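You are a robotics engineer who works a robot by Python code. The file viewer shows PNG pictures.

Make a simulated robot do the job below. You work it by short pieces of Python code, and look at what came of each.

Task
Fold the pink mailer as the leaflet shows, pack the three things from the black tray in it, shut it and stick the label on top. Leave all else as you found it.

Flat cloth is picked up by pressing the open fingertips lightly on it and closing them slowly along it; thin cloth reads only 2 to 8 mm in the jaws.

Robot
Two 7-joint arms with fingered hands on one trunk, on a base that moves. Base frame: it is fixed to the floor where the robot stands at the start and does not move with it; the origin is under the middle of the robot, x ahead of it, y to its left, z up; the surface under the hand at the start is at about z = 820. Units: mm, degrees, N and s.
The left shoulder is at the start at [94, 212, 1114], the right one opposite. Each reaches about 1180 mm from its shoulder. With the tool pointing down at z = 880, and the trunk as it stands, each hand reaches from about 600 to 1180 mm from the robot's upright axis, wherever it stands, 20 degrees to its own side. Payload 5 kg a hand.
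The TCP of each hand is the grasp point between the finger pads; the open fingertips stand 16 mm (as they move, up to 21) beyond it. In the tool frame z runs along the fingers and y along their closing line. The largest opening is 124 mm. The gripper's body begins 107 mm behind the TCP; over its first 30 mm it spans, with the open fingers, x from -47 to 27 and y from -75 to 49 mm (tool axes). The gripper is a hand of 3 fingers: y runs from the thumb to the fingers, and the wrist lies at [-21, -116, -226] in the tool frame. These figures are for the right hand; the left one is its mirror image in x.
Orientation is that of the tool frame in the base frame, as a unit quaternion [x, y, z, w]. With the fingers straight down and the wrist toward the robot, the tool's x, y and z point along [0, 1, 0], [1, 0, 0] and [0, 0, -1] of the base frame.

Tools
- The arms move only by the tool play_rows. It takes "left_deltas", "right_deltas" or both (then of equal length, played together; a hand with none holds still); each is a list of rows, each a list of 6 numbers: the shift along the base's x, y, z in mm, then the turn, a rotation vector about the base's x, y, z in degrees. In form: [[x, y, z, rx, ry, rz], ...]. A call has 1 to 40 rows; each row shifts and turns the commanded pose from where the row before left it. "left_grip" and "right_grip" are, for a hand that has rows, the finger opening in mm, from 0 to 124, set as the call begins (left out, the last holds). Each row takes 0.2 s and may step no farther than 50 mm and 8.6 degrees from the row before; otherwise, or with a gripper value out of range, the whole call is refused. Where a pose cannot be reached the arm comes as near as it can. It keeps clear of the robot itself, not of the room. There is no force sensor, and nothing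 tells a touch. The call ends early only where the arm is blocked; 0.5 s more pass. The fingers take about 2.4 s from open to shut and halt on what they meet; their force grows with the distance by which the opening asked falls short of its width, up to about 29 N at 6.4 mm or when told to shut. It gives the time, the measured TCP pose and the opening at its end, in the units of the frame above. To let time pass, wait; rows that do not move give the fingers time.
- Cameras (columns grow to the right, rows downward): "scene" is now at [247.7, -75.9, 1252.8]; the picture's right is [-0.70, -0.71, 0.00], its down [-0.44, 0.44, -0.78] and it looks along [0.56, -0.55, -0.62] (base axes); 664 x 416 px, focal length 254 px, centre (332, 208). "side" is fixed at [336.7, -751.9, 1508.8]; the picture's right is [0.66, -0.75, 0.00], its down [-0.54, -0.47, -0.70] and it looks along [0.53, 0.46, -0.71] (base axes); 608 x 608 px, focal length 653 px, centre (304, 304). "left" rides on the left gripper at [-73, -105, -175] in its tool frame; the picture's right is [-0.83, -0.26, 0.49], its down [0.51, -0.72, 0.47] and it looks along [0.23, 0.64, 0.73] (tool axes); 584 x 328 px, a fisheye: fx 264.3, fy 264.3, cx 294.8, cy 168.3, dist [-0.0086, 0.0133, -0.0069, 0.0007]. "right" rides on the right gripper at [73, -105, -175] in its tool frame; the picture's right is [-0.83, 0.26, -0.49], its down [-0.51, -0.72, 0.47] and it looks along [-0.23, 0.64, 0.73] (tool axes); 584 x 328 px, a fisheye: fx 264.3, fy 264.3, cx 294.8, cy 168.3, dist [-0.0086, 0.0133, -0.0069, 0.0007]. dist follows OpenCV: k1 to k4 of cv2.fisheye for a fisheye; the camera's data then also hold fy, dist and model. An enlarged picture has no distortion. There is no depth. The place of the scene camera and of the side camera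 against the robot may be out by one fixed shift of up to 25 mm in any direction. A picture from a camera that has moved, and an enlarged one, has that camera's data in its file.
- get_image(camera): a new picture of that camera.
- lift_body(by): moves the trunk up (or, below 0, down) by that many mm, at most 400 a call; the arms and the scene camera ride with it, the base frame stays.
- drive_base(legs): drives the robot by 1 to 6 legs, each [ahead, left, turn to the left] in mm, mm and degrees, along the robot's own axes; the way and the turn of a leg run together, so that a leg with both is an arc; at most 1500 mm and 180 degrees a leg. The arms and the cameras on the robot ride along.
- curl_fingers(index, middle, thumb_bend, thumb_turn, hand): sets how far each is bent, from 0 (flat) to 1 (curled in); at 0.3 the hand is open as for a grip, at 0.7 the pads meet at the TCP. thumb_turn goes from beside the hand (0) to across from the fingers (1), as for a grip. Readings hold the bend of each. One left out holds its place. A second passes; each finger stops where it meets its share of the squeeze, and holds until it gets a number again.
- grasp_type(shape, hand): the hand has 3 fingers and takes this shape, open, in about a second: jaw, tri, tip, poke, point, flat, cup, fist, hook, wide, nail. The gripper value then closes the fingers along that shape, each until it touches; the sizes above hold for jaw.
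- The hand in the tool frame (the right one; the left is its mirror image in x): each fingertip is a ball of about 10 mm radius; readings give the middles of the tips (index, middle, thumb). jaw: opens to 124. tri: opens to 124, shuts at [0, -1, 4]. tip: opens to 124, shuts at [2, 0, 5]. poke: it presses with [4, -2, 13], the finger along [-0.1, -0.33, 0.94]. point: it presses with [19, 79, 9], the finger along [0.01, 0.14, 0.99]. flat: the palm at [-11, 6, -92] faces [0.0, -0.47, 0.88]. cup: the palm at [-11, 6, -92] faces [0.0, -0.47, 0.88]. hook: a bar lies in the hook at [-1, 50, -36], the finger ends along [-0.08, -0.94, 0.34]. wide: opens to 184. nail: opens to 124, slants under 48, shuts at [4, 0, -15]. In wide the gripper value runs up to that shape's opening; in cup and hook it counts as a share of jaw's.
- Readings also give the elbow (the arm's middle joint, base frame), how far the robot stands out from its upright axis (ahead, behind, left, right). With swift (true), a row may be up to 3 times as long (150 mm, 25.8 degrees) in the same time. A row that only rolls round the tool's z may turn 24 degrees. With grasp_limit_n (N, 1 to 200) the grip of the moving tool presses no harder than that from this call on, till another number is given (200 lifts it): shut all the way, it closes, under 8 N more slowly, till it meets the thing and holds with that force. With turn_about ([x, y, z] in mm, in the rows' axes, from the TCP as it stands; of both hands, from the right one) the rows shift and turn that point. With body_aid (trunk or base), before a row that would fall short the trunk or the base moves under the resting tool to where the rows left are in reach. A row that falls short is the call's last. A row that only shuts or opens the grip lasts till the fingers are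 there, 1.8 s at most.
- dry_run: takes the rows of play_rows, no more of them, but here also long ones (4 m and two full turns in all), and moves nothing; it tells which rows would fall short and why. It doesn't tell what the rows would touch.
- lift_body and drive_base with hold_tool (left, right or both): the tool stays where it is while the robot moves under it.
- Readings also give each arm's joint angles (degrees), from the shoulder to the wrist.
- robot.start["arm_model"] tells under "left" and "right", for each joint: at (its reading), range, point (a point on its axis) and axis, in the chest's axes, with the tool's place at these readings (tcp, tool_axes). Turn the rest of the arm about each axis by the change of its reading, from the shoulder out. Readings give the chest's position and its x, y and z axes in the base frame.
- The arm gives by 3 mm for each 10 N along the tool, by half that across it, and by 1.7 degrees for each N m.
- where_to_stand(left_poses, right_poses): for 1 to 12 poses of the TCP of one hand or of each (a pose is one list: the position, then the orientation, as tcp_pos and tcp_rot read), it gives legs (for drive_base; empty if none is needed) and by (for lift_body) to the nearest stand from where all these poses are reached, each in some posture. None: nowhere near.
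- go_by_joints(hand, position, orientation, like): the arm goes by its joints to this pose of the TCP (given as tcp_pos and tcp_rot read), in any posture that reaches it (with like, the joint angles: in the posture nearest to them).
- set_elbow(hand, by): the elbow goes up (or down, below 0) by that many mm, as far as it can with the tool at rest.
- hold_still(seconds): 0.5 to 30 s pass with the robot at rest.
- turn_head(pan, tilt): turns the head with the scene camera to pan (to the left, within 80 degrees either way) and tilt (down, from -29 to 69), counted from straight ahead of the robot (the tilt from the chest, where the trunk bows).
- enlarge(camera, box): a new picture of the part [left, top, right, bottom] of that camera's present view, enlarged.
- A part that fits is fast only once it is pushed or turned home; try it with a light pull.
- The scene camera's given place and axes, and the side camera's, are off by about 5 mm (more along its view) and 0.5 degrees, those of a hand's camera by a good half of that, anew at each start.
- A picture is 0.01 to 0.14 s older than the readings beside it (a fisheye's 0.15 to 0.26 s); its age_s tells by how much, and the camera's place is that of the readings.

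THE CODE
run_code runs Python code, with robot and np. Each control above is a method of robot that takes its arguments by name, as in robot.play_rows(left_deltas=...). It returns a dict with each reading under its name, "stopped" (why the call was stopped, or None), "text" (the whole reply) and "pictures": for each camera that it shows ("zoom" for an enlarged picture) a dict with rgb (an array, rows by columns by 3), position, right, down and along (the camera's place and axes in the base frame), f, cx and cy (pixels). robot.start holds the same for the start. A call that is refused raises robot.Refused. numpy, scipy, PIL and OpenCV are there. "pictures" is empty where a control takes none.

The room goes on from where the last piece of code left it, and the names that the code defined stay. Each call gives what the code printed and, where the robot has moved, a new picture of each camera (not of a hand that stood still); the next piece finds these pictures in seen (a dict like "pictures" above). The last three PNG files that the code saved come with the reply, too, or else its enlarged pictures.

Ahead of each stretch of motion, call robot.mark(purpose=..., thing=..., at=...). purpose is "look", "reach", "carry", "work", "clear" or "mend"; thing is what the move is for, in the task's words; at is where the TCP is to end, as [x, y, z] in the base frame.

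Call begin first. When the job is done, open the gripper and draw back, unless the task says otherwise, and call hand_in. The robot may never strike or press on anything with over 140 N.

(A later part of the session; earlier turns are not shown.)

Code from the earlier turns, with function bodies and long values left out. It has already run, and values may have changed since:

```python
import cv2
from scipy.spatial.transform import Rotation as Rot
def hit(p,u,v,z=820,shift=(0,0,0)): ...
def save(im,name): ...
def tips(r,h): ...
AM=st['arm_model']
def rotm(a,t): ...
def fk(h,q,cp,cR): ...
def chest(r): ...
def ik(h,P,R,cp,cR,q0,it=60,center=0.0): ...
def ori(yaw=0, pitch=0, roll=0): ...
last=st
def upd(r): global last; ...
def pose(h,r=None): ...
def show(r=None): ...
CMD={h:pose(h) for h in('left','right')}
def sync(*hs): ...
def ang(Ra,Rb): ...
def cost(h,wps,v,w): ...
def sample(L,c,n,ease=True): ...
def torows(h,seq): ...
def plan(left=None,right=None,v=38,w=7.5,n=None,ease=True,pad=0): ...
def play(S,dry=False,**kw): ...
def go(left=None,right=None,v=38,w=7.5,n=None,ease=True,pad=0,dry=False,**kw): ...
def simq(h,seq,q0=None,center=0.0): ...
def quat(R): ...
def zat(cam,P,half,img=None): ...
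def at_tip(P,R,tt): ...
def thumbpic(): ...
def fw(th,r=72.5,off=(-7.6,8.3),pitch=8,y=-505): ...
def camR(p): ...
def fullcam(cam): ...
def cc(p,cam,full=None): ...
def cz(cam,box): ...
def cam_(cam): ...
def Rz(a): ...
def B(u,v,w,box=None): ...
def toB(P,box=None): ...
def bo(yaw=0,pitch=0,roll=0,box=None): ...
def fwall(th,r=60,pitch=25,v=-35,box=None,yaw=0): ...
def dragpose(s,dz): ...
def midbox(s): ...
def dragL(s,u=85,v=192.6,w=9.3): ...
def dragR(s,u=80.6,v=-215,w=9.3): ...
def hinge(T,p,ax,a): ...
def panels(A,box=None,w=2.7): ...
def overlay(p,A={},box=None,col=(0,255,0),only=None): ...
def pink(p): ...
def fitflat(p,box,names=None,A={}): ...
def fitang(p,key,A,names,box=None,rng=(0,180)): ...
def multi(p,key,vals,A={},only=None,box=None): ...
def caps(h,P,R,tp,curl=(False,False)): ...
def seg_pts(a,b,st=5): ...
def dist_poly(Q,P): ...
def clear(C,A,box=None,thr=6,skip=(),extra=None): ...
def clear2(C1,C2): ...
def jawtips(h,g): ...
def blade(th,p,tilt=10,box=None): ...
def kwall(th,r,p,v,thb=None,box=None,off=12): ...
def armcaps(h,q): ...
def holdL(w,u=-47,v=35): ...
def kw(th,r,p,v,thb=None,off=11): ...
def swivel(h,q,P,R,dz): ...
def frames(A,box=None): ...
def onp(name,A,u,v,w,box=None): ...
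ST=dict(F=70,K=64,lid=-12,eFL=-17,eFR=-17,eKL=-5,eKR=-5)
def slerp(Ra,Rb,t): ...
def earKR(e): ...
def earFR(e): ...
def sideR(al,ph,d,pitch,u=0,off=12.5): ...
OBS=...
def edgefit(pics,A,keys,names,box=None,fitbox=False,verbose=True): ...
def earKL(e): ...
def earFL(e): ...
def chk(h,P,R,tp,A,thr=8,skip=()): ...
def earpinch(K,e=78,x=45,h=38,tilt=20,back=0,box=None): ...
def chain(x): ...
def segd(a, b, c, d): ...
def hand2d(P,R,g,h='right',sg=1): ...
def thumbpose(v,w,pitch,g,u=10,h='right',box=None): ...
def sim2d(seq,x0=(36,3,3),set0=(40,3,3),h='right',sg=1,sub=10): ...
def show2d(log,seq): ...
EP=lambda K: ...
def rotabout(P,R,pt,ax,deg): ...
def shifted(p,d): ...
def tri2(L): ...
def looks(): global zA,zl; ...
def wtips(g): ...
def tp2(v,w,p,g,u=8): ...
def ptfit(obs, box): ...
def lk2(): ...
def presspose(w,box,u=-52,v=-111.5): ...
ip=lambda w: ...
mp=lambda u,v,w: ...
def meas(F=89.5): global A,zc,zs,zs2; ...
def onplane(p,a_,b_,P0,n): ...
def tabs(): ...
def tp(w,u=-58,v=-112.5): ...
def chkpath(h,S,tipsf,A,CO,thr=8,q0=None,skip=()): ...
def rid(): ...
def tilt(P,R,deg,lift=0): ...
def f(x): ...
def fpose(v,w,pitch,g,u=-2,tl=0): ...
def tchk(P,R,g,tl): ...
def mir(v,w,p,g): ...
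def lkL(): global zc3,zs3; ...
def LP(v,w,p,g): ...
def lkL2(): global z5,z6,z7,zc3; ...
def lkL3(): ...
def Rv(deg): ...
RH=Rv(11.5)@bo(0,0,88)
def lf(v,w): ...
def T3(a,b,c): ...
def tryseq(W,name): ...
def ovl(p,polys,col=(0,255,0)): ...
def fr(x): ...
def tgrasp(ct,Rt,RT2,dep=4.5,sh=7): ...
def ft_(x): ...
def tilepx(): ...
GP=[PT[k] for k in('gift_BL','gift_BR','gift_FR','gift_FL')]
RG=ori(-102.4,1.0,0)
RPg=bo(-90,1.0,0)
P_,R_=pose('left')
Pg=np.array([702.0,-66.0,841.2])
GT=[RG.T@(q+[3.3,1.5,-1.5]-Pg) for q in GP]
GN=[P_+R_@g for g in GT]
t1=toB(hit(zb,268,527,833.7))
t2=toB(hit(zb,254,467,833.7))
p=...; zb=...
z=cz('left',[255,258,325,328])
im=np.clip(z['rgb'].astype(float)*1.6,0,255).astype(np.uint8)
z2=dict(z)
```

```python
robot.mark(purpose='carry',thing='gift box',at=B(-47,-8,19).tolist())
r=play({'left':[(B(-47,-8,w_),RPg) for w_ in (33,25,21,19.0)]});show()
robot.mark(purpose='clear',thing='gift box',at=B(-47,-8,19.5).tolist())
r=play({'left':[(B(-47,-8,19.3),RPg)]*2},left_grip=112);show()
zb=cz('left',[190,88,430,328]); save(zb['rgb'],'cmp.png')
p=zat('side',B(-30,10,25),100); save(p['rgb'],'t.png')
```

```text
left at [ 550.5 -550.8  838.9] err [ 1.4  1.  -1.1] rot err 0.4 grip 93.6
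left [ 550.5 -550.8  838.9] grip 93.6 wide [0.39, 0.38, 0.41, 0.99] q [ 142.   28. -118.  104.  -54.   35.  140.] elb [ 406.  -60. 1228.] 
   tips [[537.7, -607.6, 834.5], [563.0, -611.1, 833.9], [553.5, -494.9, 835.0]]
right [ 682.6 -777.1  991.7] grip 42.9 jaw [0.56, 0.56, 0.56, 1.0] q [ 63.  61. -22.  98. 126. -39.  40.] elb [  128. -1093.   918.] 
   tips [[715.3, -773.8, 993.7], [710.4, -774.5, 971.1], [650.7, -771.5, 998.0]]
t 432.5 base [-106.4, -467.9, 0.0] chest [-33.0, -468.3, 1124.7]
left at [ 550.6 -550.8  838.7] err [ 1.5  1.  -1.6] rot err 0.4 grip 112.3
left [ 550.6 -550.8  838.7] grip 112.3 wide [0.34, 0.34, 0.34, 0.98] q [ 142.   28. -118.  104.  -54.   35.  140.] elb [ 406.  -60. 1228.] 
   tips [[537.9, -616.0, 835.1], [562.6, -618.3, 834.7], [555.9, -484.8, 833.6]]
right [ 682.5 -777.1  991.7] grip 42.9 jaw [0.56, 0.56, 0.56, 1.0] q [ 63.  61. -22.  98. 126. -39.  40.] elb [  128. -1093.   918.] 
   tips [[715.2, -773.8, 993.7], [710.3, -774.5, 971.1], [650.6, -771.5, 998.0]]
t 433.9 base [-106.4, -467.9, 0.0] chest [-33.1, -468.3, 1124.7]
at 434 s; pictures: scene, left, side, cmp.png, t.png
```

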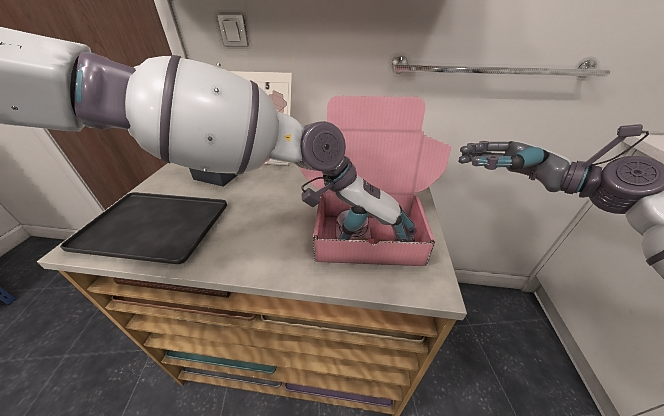

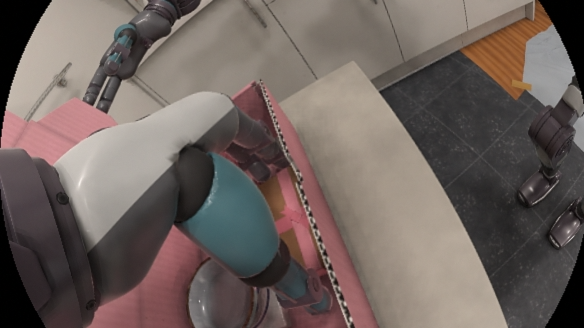

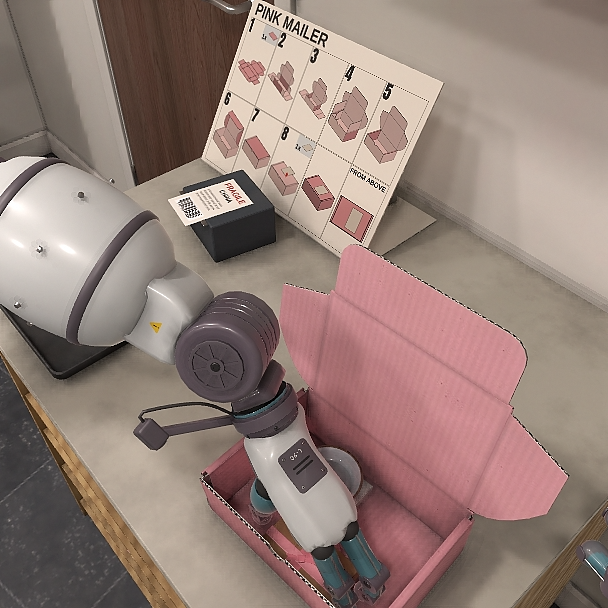

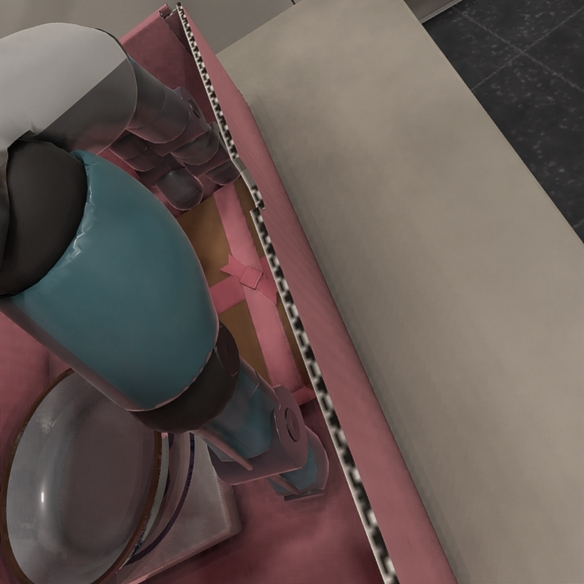

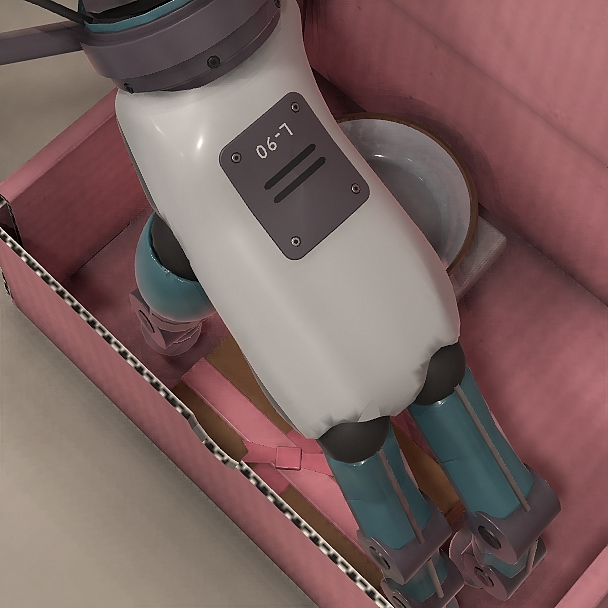

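```python
print(np.array(AM['left']['range']).round().tolist())
def lidA(phi,al=0,tuck=0,K=None):
    K=ST['K'] if K is None else K
    return {**ST,'K':K,'lid':180-phi-K,'dL':al,'dR':al,'tuck':tuck}
def lidframe(A):
    T=frames(A)['lid'];H=(T@[151.5,0,1.4,1])[:3];return H,T[:3,0],T[:3,1],T[:3,2]   # hinge, e_x, e_v, e_n(inner normal)
def rv(ax,deg): return Rot.from_rotvec(np.radians(deg)*np.array(ax)/np.linalg.norm(ax)).as_matrix()
def flapR(h,A,psi,p=0):
    H,ex,ev,en=lidframe(A);s=1 if h=='left' else -1
    z=-s*ev*np.cos(np.radians(psi))-en*np.sin(np.radians(psi));y=-en*np.cos(np.radians(psi))+s*ev*np.sin(np.radians(psi))
    z=z*np.cos(np.radians(p))-ex*np.sin(np.radians(p));x=np.cross(y,z);return np.array([x,y,z]).T
def flapP(h,A,al,x,d,off=0):
    H,ex,ev,en=lidframe(A);s=1 if h=='left' else -1;a=np.radians(al)
    return H+x*ex+s*(107+d*np.cos(a)+off*np.sin(a))*ev+(d*np.sin(a)-off*np.cos(a))*en
A0=lidA(99.4);print(A0['lid'],ang(flapR('right',A0,0),RH),toB(flapP('right',A0,0,98,56)))
cp,cR=chest(last)
for h,q0 in(('right',last['right_joint angles']),('left',[63,40,-21,98,125,-39,40])):
  for p in(0,15,30):
    seq=[];
    for al in range(0,80,10):
        A=lidA(97,al);R=flapR(h,A,0.7*al,p);seq.append(at_tip(flapP(h,A,al,98,55),R,[0,0,4.5]))
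    q=ik(h,*seq[0],cp,cR,q0,it=80,center=0.05)[0]
    print(h,p)
    for q,e,m,el in simq(h,seq,q0=q,center=0.02): print('   ',q.round(),round(e,1),round(m),el.round())
```

```text
[[-66.0, 170.0], [-23.0, 147.0], [-147.0, 147.0], [2.0, 144.0], [-164.0, 164.0], [-115.0, 115.0], [-172.0, 172.0]]
-7.037759208679205 2.8999227909159195 [  95.6 -163.   173. ]
right 0
    [ 59.  51. -13. 102. 110. -40.  47.] 0.0 42 [  143. -1045.   846.]
    [ 56.  56. -15. 109. 100. -29.  59.] 0.0 35 [  116. -1071.   868.]
    [ 55.  62. -19. 115.  78. -19.  84.] 0.0 29 [   97. -1097.   906.]
    [ 49.  56. -11. 121.  52. -27. 104.] 0.0 23 [   85. -1075.   860.]
    [ 46.  48.  -6. 126.  38. -37. 112.] 0.0 18 [   82. -1034.   805.]
    [ 45.  41.  -4. 131.  26. -47. 115.] 0.0 13 [  87. -989.  761.]
    [ 46.  33.  -5. 134.  14. -56. 116.] 0.0 10 [  95. -941.  727.]
    [ 47.  27.  -7. 137.   3. -63. 117.] 0.0 7 [ 107. -892.  701.]
right 15
    [ 70.  60. -26. 103. 106. -42.  50.] 0.0 41 [  157. -1086.   926.]
    [ 69.  65. -28. 110.  95. -34.  64.] 0.0 34 [  133. -1106.   951.]
    [ 69.  69. -31. 116.  76. -29.  86.] 0.0 28 [  116. -1119.   973.]
    [ 66.  69. -28. 122.  56. -33. 106.] 0.0 22 [  108. -1120.   968.]
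    [ 62.  66. -24. 127.  41. -42. 119.] 0.0 17 [  109. -1111.   945.]
    [ 61.  62. -22. 131.  31. -53. 126.] 0.0 13 [  120. -1094.   913.]
    [ 62.  56. -22. 135.  22. -65. 129.] 0.0 9 [  139. -1069.   880.]
    [ 63.  50. -24. 137.  14. -77. 131.] 0.0 7 [  165. -1037.   849.]
right 30
    [ 83.  63. -37. 103.  97. -49.  53.] 0.0 41 [  179. -1097.   979.]
    [ 83.  67. -39. 110.  87. -45.  67.] 0.0 34 [  159. -1110.   994.]
    [ 83.  69. -40. 116.  75. -44.  83.] 0.0 28 [  145. -1119.  1005.]
    [ 83.  70. -40. 121.  62. -48.  98.] 0.0 23 [  140. -1121.  1008.]
    [ 82.  69. -40. 125.  51. -54. 110.] 0.0 19 [  145. -1118.  1003.]
    [ 82.  67. -40. 129.  43. -64. 120.] 0.0 15 [  158. -1110.   991.]
    [ 83.  63. -40. 132.  36. -74. 126.] 0.0 12 [  181. -1095.   975.]
    [ 85.  58. -42. 134.  30. -86. 131.] 0.0 10 [  211. -1073.   958.]
left 0
    [ 73.  43. -32. 103. 100. -34.  56.] 0.0 41 [230.  57. 846.]
    [ 73.  48. -36. 109.  83. -25.  75.] 0.0 35 [214.  85. 868.]
    [ 69.  47. -33. 115.  57. -27.  98.] 0.0 29 [200.  82. 851.]
    [ 64.  42. -27. 121.  40. -36. 109.] 0.0 23 [188.  51. 807.]
    [ 60.  36. -23. 125.  27. -45. 114.] 0.0 19 [181.  12. 768.]
    [ 57.  29. -22. 129.  15. -53. 117.] 0.0 15 [177. -33. 736.]
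    [ 56.  23. -22. 131.   4. -61. 118.] 0.0 13 [176. -82. 710.]
    [ 55.  17. -24. 133.  -8. -67. 118.] 0.0 11 [ 175. -132.  692.]
left 15
    [ 84.  48. -42. 103.  94. -39.  60.] 0.0 41 [254.  85. 914.]
    [ 84.  52. -44. 110.  78. -35.  78.] 0.0 34 [239. 104. 927.]
    [ 83.  53. -44. 116.  60. -37.  97.] 0.0 28 [230. 110. 926.]
    [ 80.  51. -42. 121.  45. -44. 111.] 0.0 23 [226. 103. 908.]
    [ 77.  48. -39. 125.  33. -53. 119.] 0.0 19 [230.  86. 885.]
    [ 76.  44. -38. 129.  24. -63. 125.] 0.0 15 [239.  62. 861.]
    [ 75.  39. -39. 131.  15. -74. 128.] 0.0 13 [253.  30. 839.]
    [ 75.  34. -40. 133.   6. -84. 130.] 0.0 11 [270.  -8. 820.]
left 30
    [ 93.  49. -48. 103.  87. -50.  63.] 0.0 41 [280.  88. 961.]
    [ 94.  52. -50. 109.  75. -48.  77.] 0.0 35 [268. 101. 968.]
    [ 94.  53. -51. 115.  63. -50.  92.] 0.0 29 [262. 107. 971.]
    [ 93.  52. -50. 120.  52. -56. 104.] 0.0 24 [262. 105. 967.]
    [ 93.  51. -50. 124.  43. -64. 114.] 0.0 20 [270.  96. 960.]
    [ 93.  48. -51. 127.  36. -73. 122.] 0.0 17 [285.  80. 951.]
    [ 93.  44. -52. 129.  29. -83. 127.] 0.0 15 [304.  57. 943.]
    [ 94.  40. -54. 130.  24. -93. 132.] 0.0 14 [326.  27. 935.]
at 434 s; pictures: none, as the robot has not moved
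```

```python
cp,cR=chest(last)
A0=lidA(99.4)
RL0=flapR('left',A0,0,10);PLpre=at_tip(flapP('left',A0,0,98,55+55),RL0,[0,0,4.5])[0]
print(toB(PLpre),PLpre)
qE,e,m,el=ik('left',PLpre,RL0,cp,cR,[82,50,-40,100,96,-38,58],it=60);print(qE.round(),e,el.round())
for Ps,Rs in((B(-45,0,125),bo(-90,0,0)),(B(-50,60,140),bo(-85,15,0)),(B(-40,120,160),bo(-80,25,0))):
    S=plan(left=[(B(-47,-8,100),RPg),(Ps,Rs)],v=45,w=8)['left'];qS=simq('left',S,center=0.02)[-1][0];print('start',qS.round())
    for t in np.linspace(0,1,11):
        q=qS+(qE-qS)*t;P,R,_,_=fk('left',q,cp,cR)
        C=caps('left',P,R,jawtips('left',112))+armcaps('left',q)
        print('  ',round(t,1),toB(P).round(),R[:,2].round(2),clear(C,A0,thr=25,extra=OBS))
```

```text
[ 95.7 221.4 173.8] [ 704.8 -330.9  994.8]
[ 80.  51. -37. 100. 105. -40.  53.] 2.661712160970017e-05 [231. 100. 908.]
start [ 145.   31. -109.  104.  -54.   46.  145.]
   0.0 [-45.  -0. 125.] [ 0. -0. -1.] {}
   0.1 [-58. -62. 173.] [-0.1 -0.3 -0.9] {}
   0.2 [-44. -93. 234.] [-0.2 -0.6 -0.8] {}
   0.3 [ -6. -91. 290.] [-0.1 -0.8 -0.6] {}
   0.4 [ 46. -61. 325.] [-0.  -0.9 -0.4] {}
   0.5 [100. -11. 333.] [ 0.1 -1.  -0.3] {}
   0.6 [142.  47. 312.] [ 0.2 -1.  -0.2] {'thenar-tuck': 19, 'thumb2-tuck': 14, 'thumbtip-tuck': 12}
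   0.7 [164. 103. 273.] [ 0.2 -0.9 -0.2] {'thumb2-lid': 17, 'thumb2-tuck': 1, 'thumb2-dL': 24, 'thumbtip-lid': 10, 'thumbtip-tuck': -8, 'thumbtip-dL': 21}
   0.8 [162. 150. 229.] [ 0.1 -1.  -0.2] {'thumb2-dL': 11, 'thumbtip-lid': 16, 'thumbtip-tuck': 22, 'thumbtip-dL': -2}
   0.9 [137. 189. 193.] [ 0.1 -1.  -0.2] {'thumbtip-dL': 15}
   1.0 [ 96. 221. 174.] [-0.1 -1.  -0.2] {}
start [ 139.   46. -103.  110.  -50.   39.  138.]
   0.0 [-50.  60. 140.] [ 0.  -0.3 -1. ] {}
   0.1 [-42.  16. 192.] [-0.  -0.5 -0.8] {}
   0.2 [-17.  -2. 247.] [-0.  -0.7 -0.7] {}
   0.3 [ 23.   5. 291.] [ 0.  -0.9 -0.5] {}
   0.4 [ 69.  32. 315.] [ 0.1 -0.9 -0.4] {}
   0.5 [112.  71. 315.] [ 0.2 -0.9 -0.3] {}
   0.6 [144. 113. 293.] [ 0.2 -0.9 -0.3] {'thumb2-tuck': 22, 'thumbtip-lid': 21, 'thumbtip-tuck': 7}
   0.7 [159. 151. 258.] [ 0.2 -0.9 -0.3] {'thumbtip-lid': 18, 'thumbtip-tuck': 22, 'thumbtip-dL': 11}
   0.8 [155. 181. 219.] [ 0.2 -0.9 -0.3] {'thumb2-dL': 16, 'thumbtip-dL': 1}
   0.9 [132. 203. 189.] [ 0.1 -1.  -0.3] {'thumbtip-dL': 24}
   1.0 [ 96. 221. 174.] [-0.1 -1.  -0.2] {}
start [132.  56. -96. 111. -44.  38. 130.]
   0.0 [-40. 120. 160.] [ 0.1 -0.4 -0.9] {}
   0.1 [-22.  87. 212.] [ 0.1 -0.6 -0.8] {}
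   0.2 [  9.  77. 260.] [ 0.1 -0.8 -0.6] {}
   0.3 [ 47.  86. 296.] [ 0.1 -0.9 -0.5] {}
   0.4 [ 88. 110. 312.] [ 0.2 -0.9 -0.4] {}
   0.5 [124. 140. 307.] [ 0.3 -0.9 -0.3] {}
   0.6 [149. 170. 284.] [ 0.3 -0.9 -0.3] {}
   0.7 [160. 193. 250.] [ 0.3 -0.9 -0.3] {'thumbtip-dL': 17}
   0.8 [153. 208. 215.] [ 0.2 -0.9 -0.3] {'thumbtip-dL': 9}
   0.9 [130. 216. 187.] [ 0.1 -1.  -0.3] {}
   1.0 [ 96. 221. 174.] [-0.1 -1.  -0.2] {}
at 434 s; pictures: none, as the robot has not moved
```

```python
from scipy.optimize import least_squares
def flippath(qS,qE,Pline,n,shape=lambda t:t):
    out=[];q=qS.copy()
    for i in range(1,n+1):
        t=i/n;qr=qS+(qE-qS)*t;qr[5]=qS[5]+(qE[5]-qS[5])*shape(t);Pt=Pline(t)
        f=lambda x:np.concatenate([fk('left',np.r_[x,qr[4:]],cp,cR)[0]-Pt,0.3*(x-qr[:4])])
        x=least_squares(f,q[:4]).x;q=np.r_[x,qr[4:]];P,R,_,_=fk('left',q,cp,cR);out.append((Pt,R,q))
    return out
P0=B(-47,-8,108);S0=plan(left=[(P0,RPg)],v=40,w=8,ease=False)['left'];qS=simq('left',S0,center=0.0)[-1][0];print(qS.round())
def bez(Ps): 
    def f(t):
        Q=[np.array(p,float) for p in Ps]
        while len(Q)>1:Q=[a+(b-a)*t for a,b in zip(Q[:-1],Q[1:])]
        return Q[0]
    return f
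line=bez([P0,B(-50,60,170),B(-10,230,200),B(80,290,180),PLpre])
for qe in (qE,ik('left',PLpre,RL0,cp,cR,[100,60,-60,100,96,-38,58],it=60)[0]):
    FP=flippath(qS,qe,line,24)
    seq=S0+[(P,R) for P,R,q in FP[:-1]]+[(PLpre,RL0)]
    for (P,R,q),(Pp,Rp) in zip(FP,seq[len(S0)-1:]):
        C=caps('left',P,R,jawtips('left',100))+armcaps('left',q)
        print(toB(P).round(),q.round(),round(ang(R,Rp),1),clear(C,A0,thr=15,extra=OBS))
    try: r=play({'left':seq},dry=True)
    except Exception as e: print(e)
```

```text
[ 148.   29. -114.  104.  -50.   41.  142.]
[-47.   4. 118.] [ 145.   34. -113.  106.  -43.   37.  138.] 9.4 {}
[-46.  18. 127.] [ 143.   40. -112.  107.  -37.   34.  134.] 9.5 {}
[-44.  34. 136.] [ 140.   44. -109.  108.  -30.   31.  130.] 9.4 {}
[-42.  51. 144.] [ 136.   49. -107.  110.  -24.   27.  127.] 9.1 {}
[-38.  68. 151.] [ 132.   53. -104.  111.  -18.   24.  123.] 8.5 {}
[-34.  86. 157.] [ 128.   57. -101.  113.  -11.   20.  119.] 8.0 {}
[-29. 104. 163.] [124.  60. -98. 114.  -5.  17. 116.] 7.3 {}
[-23. 122. 168.] [121.  62. -95. 116.   2.  14. 112.] 6.7 {}
[-16. 139. 172.] [117.  65. -91. 117.   8.  10. 108.] 6.2 {}
[ -9. 156. 175.] [114.  66. -88. 118.  15.   7. 105.] 5.7 {}
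[ -1. 172. 178.] [110.  68. -84. 119.  21.   4. 101.] 5.3 {}
[  7. 187. 180.] [107.  69. -81. 119.  28.   0.  97.] 4.9 {}
[ 15. 201. 182.] [105.  69. -77. 120.  34.  -3.  94.] 4.6 {}
[ 24. 213. 183.] [102.  69. -73. 119.  40.  -7.  90.] 4.3 {}
[ 33. 224. 183.] [ 99.  69. -69. 119.  47. -10.  86.] 4.1 {}
[ 42. 232. 183.] [ 97.  69. -65. 118.  53. -13.  83.] 3.9 {}
[ 51. 239. 182.] [ 94.  68. -61. 117.  60. -17.  79.] 3.9 {}
[ 59. 244. 182.] [ 92.  66. -57. 115.  66. -20.  75.] 4.0 {}
[ 68. 246. 180.] [ 90.  65. -53. 114.  73. -23.  72.] 4.2 {}
[ 75. 246. 179.] [ 87.  63. -50. 111.  79. -27.  68.] 4.5 {}
[ 82. 244. 178.] [ 85.  60. -46. 109.  85. -30.  64.] 5.0 {}
[ 88. 239. 176.] [ 83.  57. -43. 106.  92. -34.  60.] 5.5 {}
[ 92. 232. 175.] [ 81.  54. -40. 103.  98. -37.  57.] 6.1 {}
[ 96. 221. 174.] [ 80.  51. -37. 100. 105. -40.  53.] 6.6 {}
every row is in reach
left fingertips at the last pose, as now bent (base frame): [[771.0, -340.0, 992.0], [767.0, -336.0, 968.0], [639.0, -330.0, 1005.0]]
[-47.   4. 118.] [ 146.   34. -114.  105.  -43.   38.  138.] 9.0 {}
[-46.  18. 127.] [ 144.   39. -112.  106.  -36.   35.  134.] 9.1 {}
[-44.  34. 136.] [ 141.   43. -111.  107.  -29.   32.  130.] 9.1 {}
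[-42.  51. 144.] [ 138.   48. -109.  109.  -22.   29.  126.] 8.8 {}
[-38.  68. 151.] [ 135.   52. -107.  110.  -15.   26.  122.] 8.5 {}
[-34.  86. 157.] [ 132.   56. -105.  112.   -8.   23.  118.] 8.0 {}
[-29. 104. 163.] [ 128.   59. -103.  113.   -1.   20.  114.] 7.4 {}
[-23. 122. 168.] [ 125.   62. -100.  114.    6.   17.  110.] 6.9 {}
[-16. 139. 172.] [122.  64. -97. 115.  13.  14. 106.] 6.3 {}
[ -9. 156. 175.] [119.  66. -94. 116.  20.  11. 102.] 5.8 {}
[ -1. 172. 178.] [117.  67. -92. 117.  27.   8.  98.] 5.4 {}
[  7. 187. 180.] [114.  69. -89. 118.  33.   5.  94.] 5.0 {}
[ 15. 201. 182.] [112.  69. -86. 118.  40.   2.  91.] 4.6 {}
[ 24. 213. 183.] [110.  70. -83. 118.  47.  -1.  87.] 4.3 {}
[ 33. 224. 183.] [108.  70. -79. 117.  54.  -4.  83.] 4.1 {}
[ 42. 232. 183.] [106.  70. -76. 116.  61.  -7.  79.] 3.9 {}
[ 51. 239. 182.] [104.  69. -73. 115.  68. -10.  75.] 3.8 {}
[ 59. 244. 182.] [102.  68. -70. 114.  75. -13.  71.] 3.9 {}
[ 68. 246. 180.] [100.  67. -67. 112.  82. -16.  67.] 4.0 {}
[ 75. 246. 179.] [ 98.  66. -64. 110.  89. -19.  63.] 4.2 {}
[ 82. 244. 178.] [ 96.  64. -61. 108.  96. -22.  59.] 4.5 {}
[ 88. 239. 176.] [ 94.  62. -58. 105. 103. -25.  55.] 5.0 {}
[ 92. 232. 175.] [ 92.  59. -56. 103. 110. -28.  51.] 5.4 {}
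[ 96. 221. 174.] [ 91.  57. -54. 100. 117. -31.  47.] 5.9 {}
every row is in reach
left fingertips at the last pose, as now bent (base frame): [[771.0, -340.0, 992.0], [767.0, -336.0, 968.0], [639.0, -330.0, 1005.0]]
at 434 s; pictures: scene, side
```

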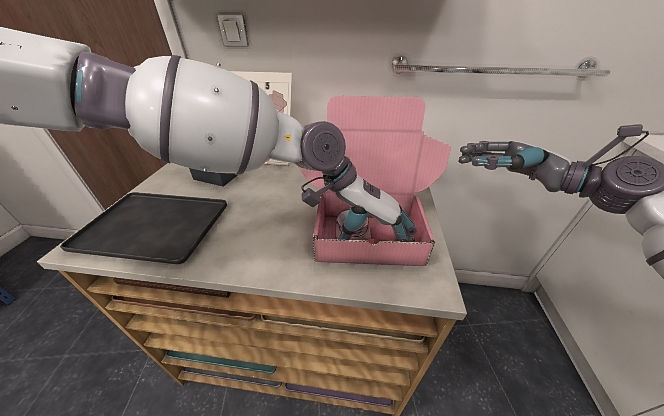

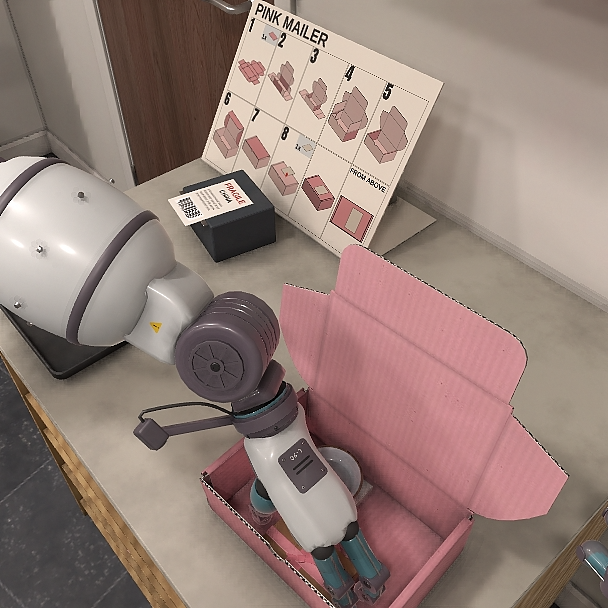

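```python
qe=ik('left',PLpre,RL0,cp,cR,[100,60,-60,100,96,-38,58],it=60)[0]
FP=flippath(qS,qe,line,40)
Wp=[(P,R) for P,R,q in FP[:-1]]+[(PLpre,RL0)]
S0=[(B(-47,-8,32),RPg),(B(-47,-8,66),RPg),(P0,RPg)]
old=CMD['left'];CMD['left']=(P0,RPg)
S1=plan(left=Wp,v=26,w=8.0,ease=False)['left'];CMD['left']=old
print(len(S1),max(ang(a[1],b[1]) for a,b in zip(S1[:-1],S1[1:])))
fold=[at_tip(flapP('left',lidA(97,al),al,98,55),flapR('left',lidA(97,al),0.62*al,10),[0,0,4.5]) for al in range(0,80,12)]
r=play({'left':S0+S1+fold},dry=True)
if 'every row is in reach' in r['text']:
    robot.mark(purpose='clear',thing='gift box',at=P0.tolist())
    r=play({'left':S0})
    robot.mark(purpose='reach',thing='left dust flap of the mailer',at=PLpre.tolist())
    r=play({'left':S1},left_grip=44);show()
```

```text
19 7.598403022536555
every row is in reach
left fingertips at the last pose, as now bent (base frame): [[695.0, -382.0, 1004.0], [689.0, -379.0, 980.0], [593.0, -468.0, 1007.0]]
left at [ 550.4 -548.7  929.2] err [1.3 3.1 0.2] rot err 0.4 grip 112.3
left at [ 705.4 -329.7  995.8] err [0.6 1.2 1. ] rot err 0.7 grip 44.3
left [ 705.4 -329.7  995.8] grip 44.3 wide [0.56, 0.56, 0.56, 1.0] q [ 143.   57. -126.   99.   28.   21.  154.] elb [ 260.  127. 1184.] 
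   tips [[737.1, -338.1, 999.1], [733.9, -333.0, 974.0], [671.7, -331.6, 999.8]]
right [ 681.5 -776.8  992. ] grip 42.9 jaw [0.56, 0.56, 0.56, 1.0] q [ 63.  61. -22.  98. 126. -39.  40.] elb [  131. -1096.   920.] 
   tips [[714.2, -773.5, 994.0], [709.3, -774.2, 971.4], [649.6, -771.2, 998.3]]
t 439.3 base [-106.4, -467.9, 0.0] chest [-32.2, -468.3, 1129.6]
at 439 s; pictures: scene, left, side
```

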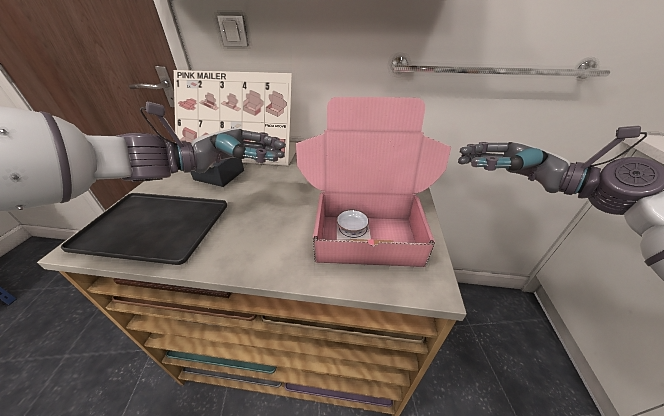

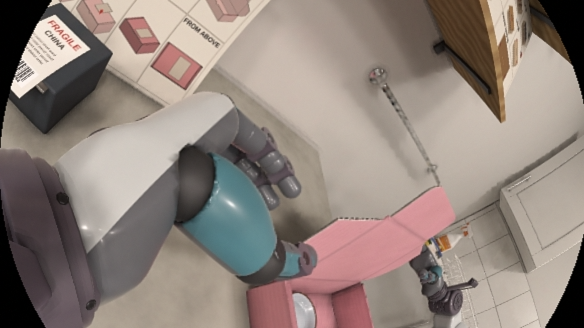

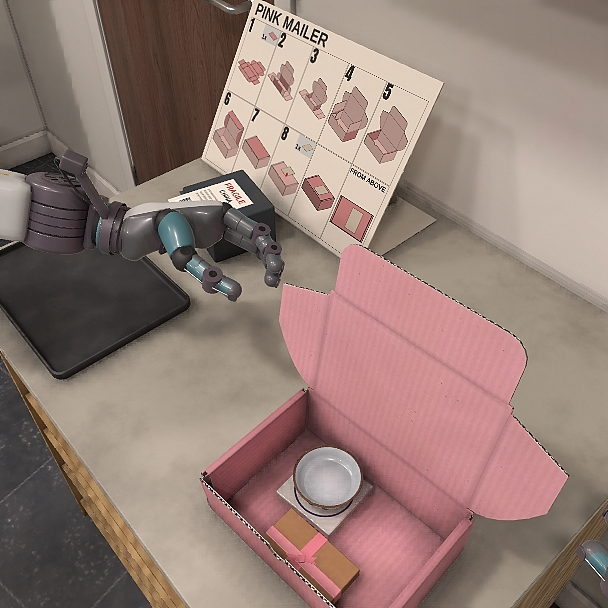

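```python
ps=cc(robot.get_image(camera='side')['pictures']['side'],'side')
zs=zat('side',B(60,0,130),200);zc=zat('scene',B(60,0,130),100);zl=zat('left',B(80,90,140),110);zr=zat('right',B(80,-90,140),110)
A0=lidA(99.4)
save(np.hstack([overlay(zs,A0,only=['lid','dL','dR','tuck','sL','sR','F']),cv2.resize(overlay(zc,A0,only=['lid','dL','dR','tuck','sL','sR','F']),(970,608))]),'a.png')
save(np.hstack([overlay(zl,A0,only=['lid','dL','dR','tuck','sL','sR','F']),overlay(zr,A0,only=['lid','dL','dR','tuck','sL','sR','F'])]),'b.png')
```

```text
at 439 s; pictures: a.png, b.png
```

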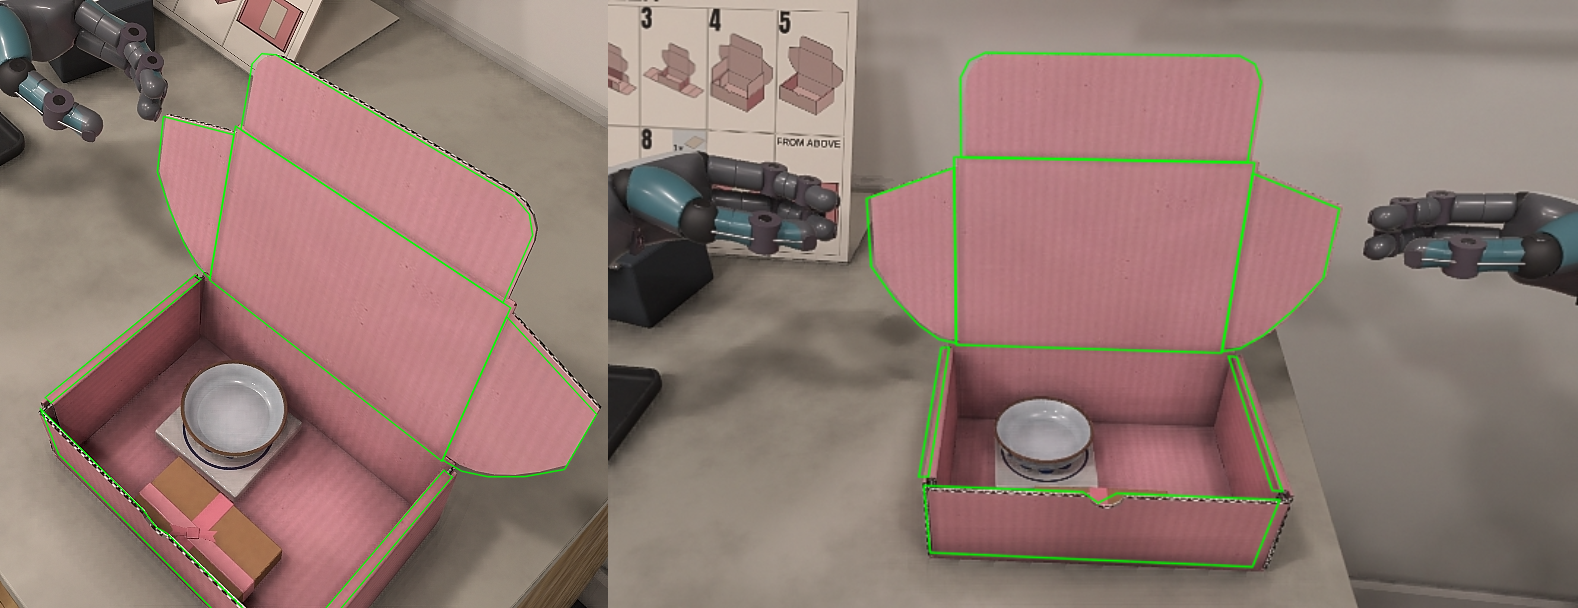

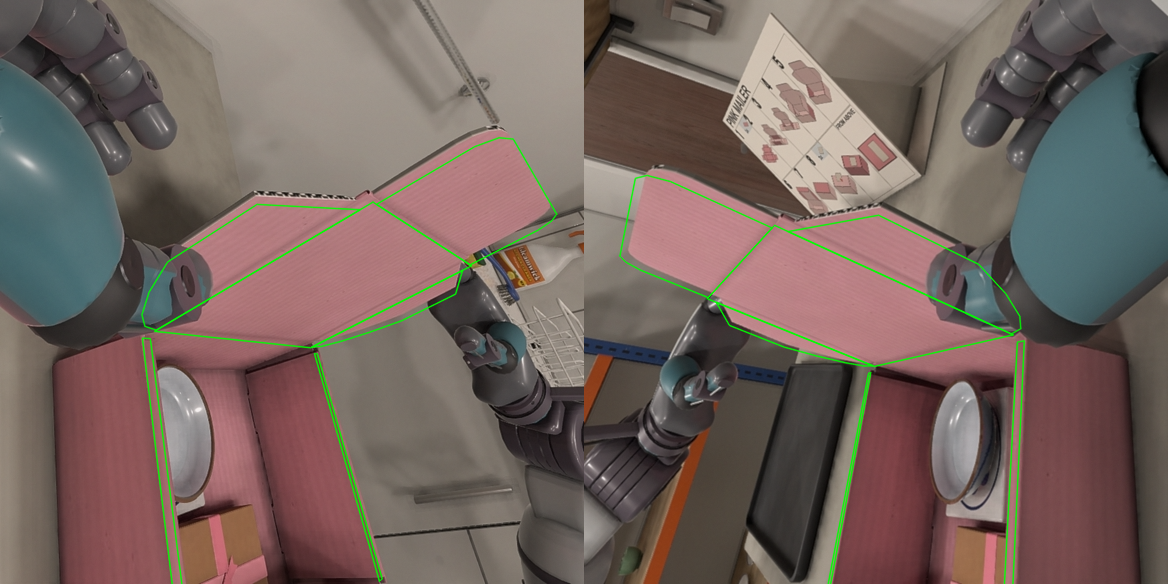

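```python
for z,nm in((zl,'left'),(zr,'right')):
    a,b=edgefit([z],lidA(101.5),['lid'],['lid','dL','dR','tuck'])
A0=lidA(101.7)
save(np.hstack([overlay(zl,A0,only=['lid','dL','dR','tuck','sL','sR','F']),overlay(zr,A0,only=['lid','dL','dR','tuck','sL','sR','F'])]),'b.png')
def IDX(h): return np.array([8. if h=='right' else -8.,10.5,5])
XP,DP=97,54
def pinchpose(h,phi,al,psi,d=DP): 
    A=lidA(phi,al);return at_tip(flapP(h,A,al,XP,d),flapR(h,A,psi,10),[0,0,4.5])
def pushpose(h,phi,al,psi,phih,x,d,p=10):
    return at_tip(flapP(h,lidA(phi,al),al,x,d,11.4),flapR(h,lidA(phih),psi,p),IDX(h))
def tipsopen(h):
    t=jawtips(h,1);t[2]=[0,-72,2];return t
def stage(h):
    S2=[pinchpose(h,101.7-4.7*al/70,al,44*al/70) for al in range(0,71,10)]
    S4=[pushpose(h,97-2*t,70+23*t,44-30*t,97-2*t,104,48-7*t) for t in np.linspace(0.2,1,5)]
    S5=[pushpose(h,95-51*t,93,14-14*t,95-7*t,104,41-2*t) for t in np.linspace(0.1,1,10)]
    AS=[lidA(101.7-4.7*al/70,al) for al in range(0,71,10)]+[lidA(97-2*t,70+23*t) for t in np.linspace(0.2,1,5)]+[lidA(95-51*t,93) for t in np.linspace(0.1,1,10)]
    return S2,S4,S5,AS
for h in('left','right'):
    S2,S4,S5,AS=stage(h);seq=S2+S4+S5
    # index tip in flap coordinates at the end of the pinch stage
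    P,R=S2[-1];T=frames(AS[7])['d'+h[0].upper()];print(h,'index in flap frame',(np.linalg.inv(T)@np.r_[P+R@IDX(h),1])[:3].round(1))
    for i,((P,R),(q,e,m,el),A) in enumerate(zip(seq,simq(h,seq,center=0.0),AS)):
        C=caps(h,P,R,jawtips(h,2) if i<8 else tipsopen(h))+armcaps(h,q)
        print(i,toB(P).round(),q.round(),round(e,1),round(m),el.round(),clear(C,A,thr=7,extra=OBS))
r=play({h:sum(stage(h)[:3],[]) for h in('left','right')},dry=True)
```

```text
{'lid': np.float64(-8.3)} {'c': array([ 596.5, -546.5,  821. ]), 'a': -3.3}
{'lid': np.float64(-8.5)} {'c': array([ 596.5, -546.5,  821. ]), 'a': -3.3}
left index in flap frame [256.3 154.7  -7.2]
0 [ 99. 165. 172.] [ 142.   53. -124.  101.   31.   14.  155.] 0.0 17 [ 288.  107. 1191.] {'index2-dL': 6, 'index3-dL': 7, 'indextip-dL': 0, 'middle2-dL': 6, 'middle3-dL': 7, 'middletip-dL': 0, 'thumbtip-dL': 0}
1 [ 89. 165. 174.] [ 138.   57. -116.  108.   33.    3.  151.] 0.0 21 [ 268.  127. 1167.] {'indextip-dL': 0, 'middle2-dL': 7, 'middletip-dL': 0, 'thumbtip-dL': 0}
2 [ 78. 162. 176.] [ 128.   60. -104.  114.   31.  -10.  149.] 0.0 23 [ 251.  142. 1125.] {'indextip-dL': -1, 'middletip-dL': 0, 'thumbtip-dL': 0}
3 [ 68. 158. 178.] [119.  61. -92. 119.  25. -22. 152.] 0.0 20 [ 243.  146. 1091.] {'indextip-dL': -1, 'middletip-dL': 0, 'thumbtip-dL': -1}
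4 [ 59. 152. 179.] [114.  61. -87. 124.  18. -33. 158.] 0.0 14 [ 244.  144. 1072.] {'indextip-dL': -1, 'middletip-dL': 0, 'thumbtip-dL': -1}
5 [ 51. 145. 179.] [112.  59. -85. 127.  13. -45. 162.] 0.0 10 [ 253.  136. 1061.] {'indextip-dL': -2, 'middletip-dL': 0, 'thumb2-dL': 7, 'thumbtip-dL': -1}
6 [ 44. 138. 180.] [111.  56. -84. 130.   9. -57. 165.] 0.0 7 [ 270.  123. 1052.] {'indextip-dL': -2, 'middletip-dL': -1, 'thumb2-dL': 6, 'thumbtip-dL': -2}
7 [ 38. 129. 180.] [110.  53. -84. 132.   6. -68. 167.] 0.0 5 [ 293.  102. 1042.] {'indextip-dL': -2, 'middletip-dL': -1, 'thumb2-dL': 6, 'thumbtip-dL': -3}
8 [ 37. 129. 179.] [110.  56. -84. 131.   7. -58. 166.] 0.0 6 [ 275.  118. 1046.] {'indextip-dL': 0, 'middletip-dL': 2}
9 [ 36. 126. 179.] [110.  58. -85. 130.   8. -49. 164.] 0.0 8 [ 262.  129. 1050.] {'indextip-dL': 0, 'middletip-dL': 3}
10 [ 35. 124. 178.] [111.  59. -85. 128.   9. -39. 162.] 0.0 10 [ 252.  136. 1054.] {'indextip-dL': 0, 'middletip-dL': 3}
11 [ 35. 122. 178.] [112.  60. -86. 125.  11. -30. 160.] 0.0 12 [ 247.  141. 1060.] {'indextip-dL': 0, 'middletip-dL': 3}
12 [ 35. 120. 178.] [114.  61. -89. 122.  14. -21. 157.] 0.0 15 [ 246.  142. 1068.] {'indextip-dL': 0, 'middletip-dL': 4}
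13 [ 26. 120. 174.] [113.  61. -88. 123.  13. -19. 157.] 0.0 15 [ 240.  146. 1065.] {'indextip-dL': 0, 'middletip-dL': 4}
14 [ 17. 120. 170.] [111.  62. -88. 123.  11. -17. 157.] 0.0 15 [ 234.  149. 1060.] {'indextip-dL': 0, 'middletip-dL': 4}
15 [  9. 121. 165.] [110.  63. -87. 123.  10. -15. 157.] 0.0 15 [ 228.  152. 1055.] {'indextip-dL': 0, 'middletip-dL': 4}
16 [  1. 121. 159.] [108.  63. -86. 123.   8. -13. 157.] 0.0 15 [ 223.  154. 1050.] {'indextip-dL': 0, 'middletip-dL': 4}
17 [ -6. 121. 153.] [106.  63. -85. 123.   7. -12. 156.] 0.0 16 [ 218.  156. 1044.] {'indextip-dL': 0, 'middletip-dL': 4}
18 [-13. 122. 146.] [104.  64. -84. 123.   5. -10. 156.] 0.0 16 [ 213.  157. 1037.] {'indextip-dL': 0, 'middletip-dL': 4}
19 [-19. 122. 138.] [102.  64. -83. 123.   4.  -8. 156.] 0.0 16 [ 209.  158. 1031.] {'indextip-dL': 0, 'middletip-dL': 4}
20 [-24. 122. 130.] [100.  64. -82. 122.   2.  -5. 156.] 0.0 16 [ 205.  158. 1023.] {'indextip-dL': 0, 'middletip-dL': 4}
21 [-29. 122. 122.] [ 98.  64. -80. 122.   1.  -3. 155.] 0.0 17 [ 202.  158. 1016.] {'indextip-dL': 0, 'middletip-dL': 4}
22 [-33. 123. 113.] [ 96.  64. -79. 121.  -0.  -1. 155.] 0.0 17 [ 200.  158. 1008.] {'indextip-dL': 0, 'middletip-dL': 5}
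right index in flap frame [ 256.3 -154.7   -7.2]
0 [  99. -165.  172.] [ 73.  62. -33. 101. 114. -37.  50.] 0.0 43 [  158. -1094.   950.] {'index2-dR': 6, 'index3-dR': 7, 'indextip-dR': 0, 'middle2-dR': 6, 'middle3-dR': 7, 'middletip-dR': 0, 'thumbtip-dR': 0}
1 [  89. -165.  174.] [ 74.  67. -37. 108. 104. -28.  62.] 0.0 36 [  136. -1113.   978.] {'indextip-dR': 0, 'middle2-dR': 7, 'middletip-dR': 0, 'thumbtip-dR': 0}
2 [  78. -162.  176.] [ 76.  72. -43. 114.  84. -22.  84.] 0.0 30 [  120. -1126.  1007.] {'indextip-dR': -1, 'middletip-dR': 0, 'thumbtip-dR': 0}
3 [  68. -158.  178.] [ 73.  73. -40. 120.  58. -24. 111.] 0.0 24 [  109. -1130.  1007.] {'indextip-dR': -1, 'middletip-dR': 0, 'thumbtip-dR': -1}
4 [  59. -152.  179.] [ 68.  71. -34. 125.  40. -31. 127.] 0.0 19 [  105. -1126.   988.] {'indextip-dR': -1, 'middletip-dR': 0, 'thumbtip-dR': -1}
5 [  51. -145.  179.] [ 64.  68. -31. 129.  28. -41. 136.] 0.0 15 [  108. -1117.   964.] {'indextip-dR': -2, 'middletip-dR': 0, 'thumb2-dR': 7, 'thumbtip-dR': -1}
6 [  44. -138.  180.] [ 63.  64. -30. 133.  20. -52. 140.] 0.0 11 [  119. -1103.   936.] {'indextip-dR': -2, 'middletip-dR': -1, 'thumb2-dR': 6, 'thumbtip-dR': -2}
7 [  38. -129.  180.] [ 64.  60. -30. 136.  12. -62. 142.] 0.0 8 [  137. -1083.   907.] {'indextip-dR': -2, 'middletip-dR': -1, 'thumb2-dR': 6, 'thumbtip-dR': -3}
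8 [  37. -129.  179.] [ 62.  63. -29. 134.  17. -53. 141.] 0.0 10 [  120. -1099.   927.] {'indextip-dR': 0, 'middletip-dR': 2}
9 [  36. -126.  179.] [ 62.  66. -30. 132.  22. -44. 138.] 0.0 12 [  109. -1110.   946.] {'indextip-dR': 0, 'middletip-dR': 3}
10 [  35. -124.  178.] [ 63.  69. -32. 130.  28. -35. 134.] 0.0 14 [  104. -1119.   965.] {'indextip-dR': 0, 'middletip-dR': 3}
11 [  35. -122.  178.] [ 67.  71. -36. 127.  36. -26. 127.] 0.0 17 [  103. -1125.   985.] {'indextip-dR': 0, 'middletip-dR': 3}
12 [  35. -120.  178.] [ 74.  73. -45. 123.  50. -18. 115.] 0.0 21 [  108. -1131.  1011.] {'indextip-dR': 0, 'middletip-dR': 4}
13 [  26. -120.  174.] [ 74.  75. -46. 123.  51. -15. 114.] 0.0 21 [  101. -1134.  1017.] {'indextip-dR': 0, 'middletip-dR': 4}
14 [  17. -120.  170.] [ 75.  76. -48. 124.  52. -12. 112.] 0.0 20 [   96. -1137.  1023.] {'indextip-dR': 0, 'middletip-dR': 4}
15 [   9. -121.  165.] [ 75.  77. -50. 124.  55.  -9. 109.] 0.0 20 [   91. -1139.  1030.] {'indextip-dR': 0, 'middletip-dR': 4}
16 [   1. -121.  159.] [ 77.  78. -54. 124.  57.  -6. 105.] 0.0 20 [   88. -1142.  1039.] {'indextip-dR': 0, 'middletip-dR': 4}
17 [  -6. -121.  153.] [ 82.  79. -60. 124.  62.  -3. 100.] 0.0 20 [   86. -1144.  1050.] {'indextip-dR': 0, 'middletip-dR': 4}
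18 [ -13. -122.  146.] [ 94.  80. -75. 123.  65.   1.  97.] 0.0 21 [   89. -1146.  1068.] {'indextip-dR': 0, 'middletip-dR': 4}
19 [ -19. -122.  138.] [104.  81. -87. 123.  59.   5. 102.] 0.0 21 [   91. -1146.  1081.] {'indextip-dR': 0, 'middletip-dR': 4}
20 [ -24. -122.  130.] [109.  81. -93. 122.  54.   7. 107.] 0.0 22 [   92. -1146.  1086.] {'indextip-dR': 0, 'middletip-dR': 4}
21 [ -29. -122.  122.] [111.  81. -96. 122.  49.  10. 110.] 0.0 22 [   94. -1146.  1087.] {'indextip-dR': 0, 'middletip-dR': 4}
22 [ -33. -123.  113.] [112.  80. -99. 121.  46.  12. 112.] 0.0 23 [   96. -1145.  1087.] {'indextip-dR': 0, 'middletip-dR': 5}
every row is in reach
left fingertips at the last pose, as now bent (base frame): [[601.0, -430.0, 943.0], [603.0, -425.0, 918.0], [538.0, -423.0, 932.0]]
right fingertips at the last pose, as now bent (base frame): [[586.0, -661.0, 943.0], [587.0, -665.0, 920.0], [523.0, -660.0, 933.0]]
at 439 s; pictures: scene, side, b.png
```

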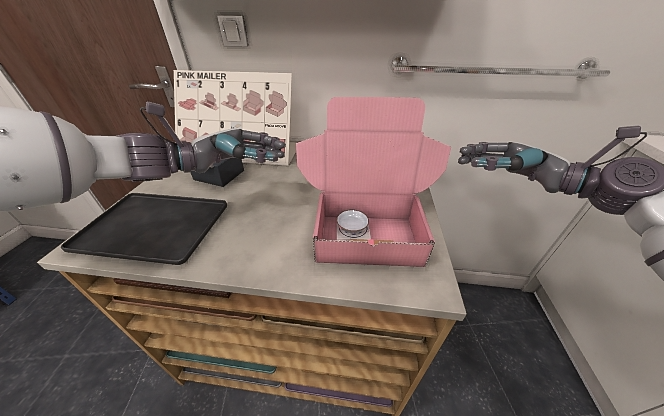

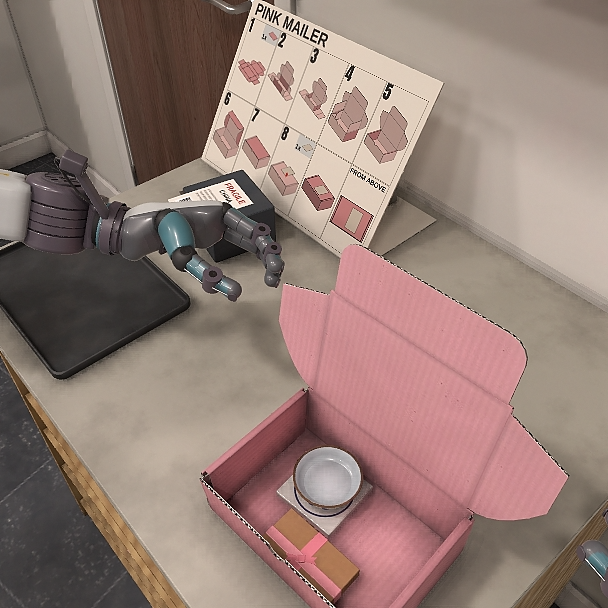

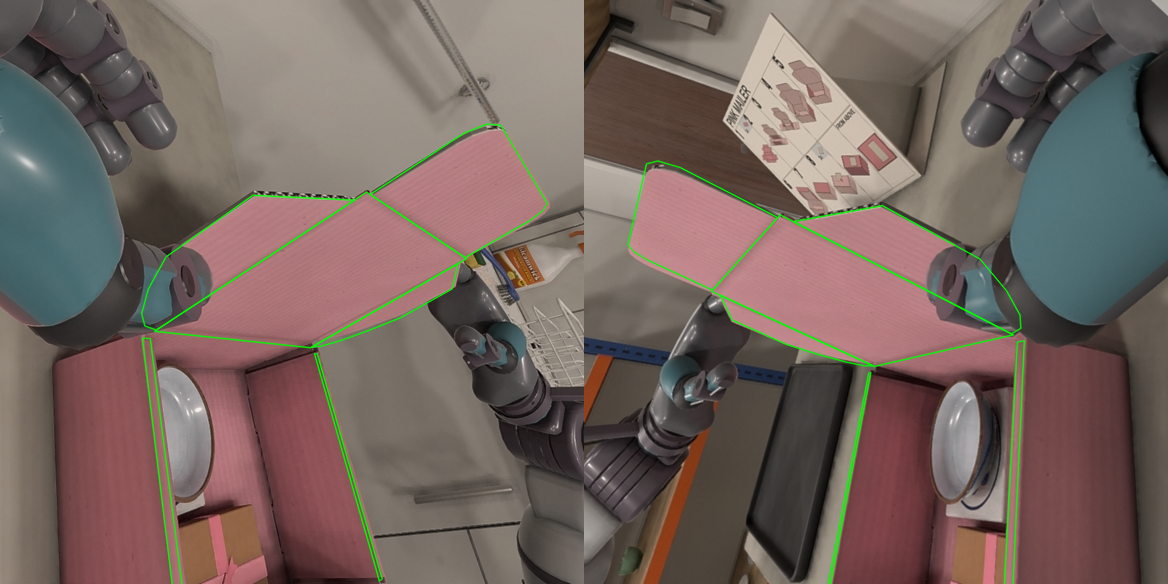

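```python
PH0=101.0
ST['lid']=180-PH0-ST['K']
tg={h:pinchpose(h,PH0,0,0) for h in('left','right')}
robot.mark(purpose='reach',thing='dust flaps of the mailer',at=tg['right'][0].tolist())
r=go(left=[tg['left']],right=[tg['right']],v=22,w=5)
show()
zl=zat('left',flapP('left',lidA(PH0),0,97,54),60);zr=zat('right',flapP('right',lidA(PH0),0,97,54),60)
save(np.hstack([zl['rgb'],zr['rgb']]),'b.png')
for h in('left','right'):
    T=np.linalg.inv(frames(lidA(PH0))['d'+h[0].upper()]);print(h,[((T@np.r_[t,1])[:3]-[151.5,0,1.35]).round(1) for t in np.array(tips(last,h))])
```

```text
left at [ 704.6 -387.5  993.4] err [ 0.5 -0.5  0.1] rot err 0.8 grip 44.3
right at [ 684.2 -715.6  994. ] err [-0.9  1.7  0.7] rot err 0.4 grip 42.9
left [ 704.6 -387.5  993.4] grip 44.3 wide [0.56, 0.56, 0.56, 1.0] q [ 141.   53. -122.  101.   31.   15.  154.] elb [ 286.  111. 1183.] 
   tips [[736.3, -396.0, 995.8], [732.5, -390.8, 970.8], [671.0, -389.3, 998.3]]
right [ 684.2 -715.6  994. ] grip 42.9 jaw [0.56, 0.56, 0.56, 1.0] q [ 72.  62. -31. 102. 112. -37.  50.] elb [  158. -1092.   940.] 
   tips [[716.8, -711.2, 995.5], [712.0, -715.1, 973.2], [652.1, -710.0, 999.5]]
t 441.5 base [-106.4, -467.9, 0.0] chest [-32.5, -468.5, 1129.6]
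left [array([106.4, 158.3, -31.5]), array([ 81.1, 163.2, -32.2]), array([ 96.4, 161.3,  33.3])]
right [array([ 105.9, -157.5,  -30.3]), array([  83.1, -161.7,  -30.1]), array([  97.5, -160.1,   33.9])]
at 441 s; pictures: scene, right, left, side, b.png
```

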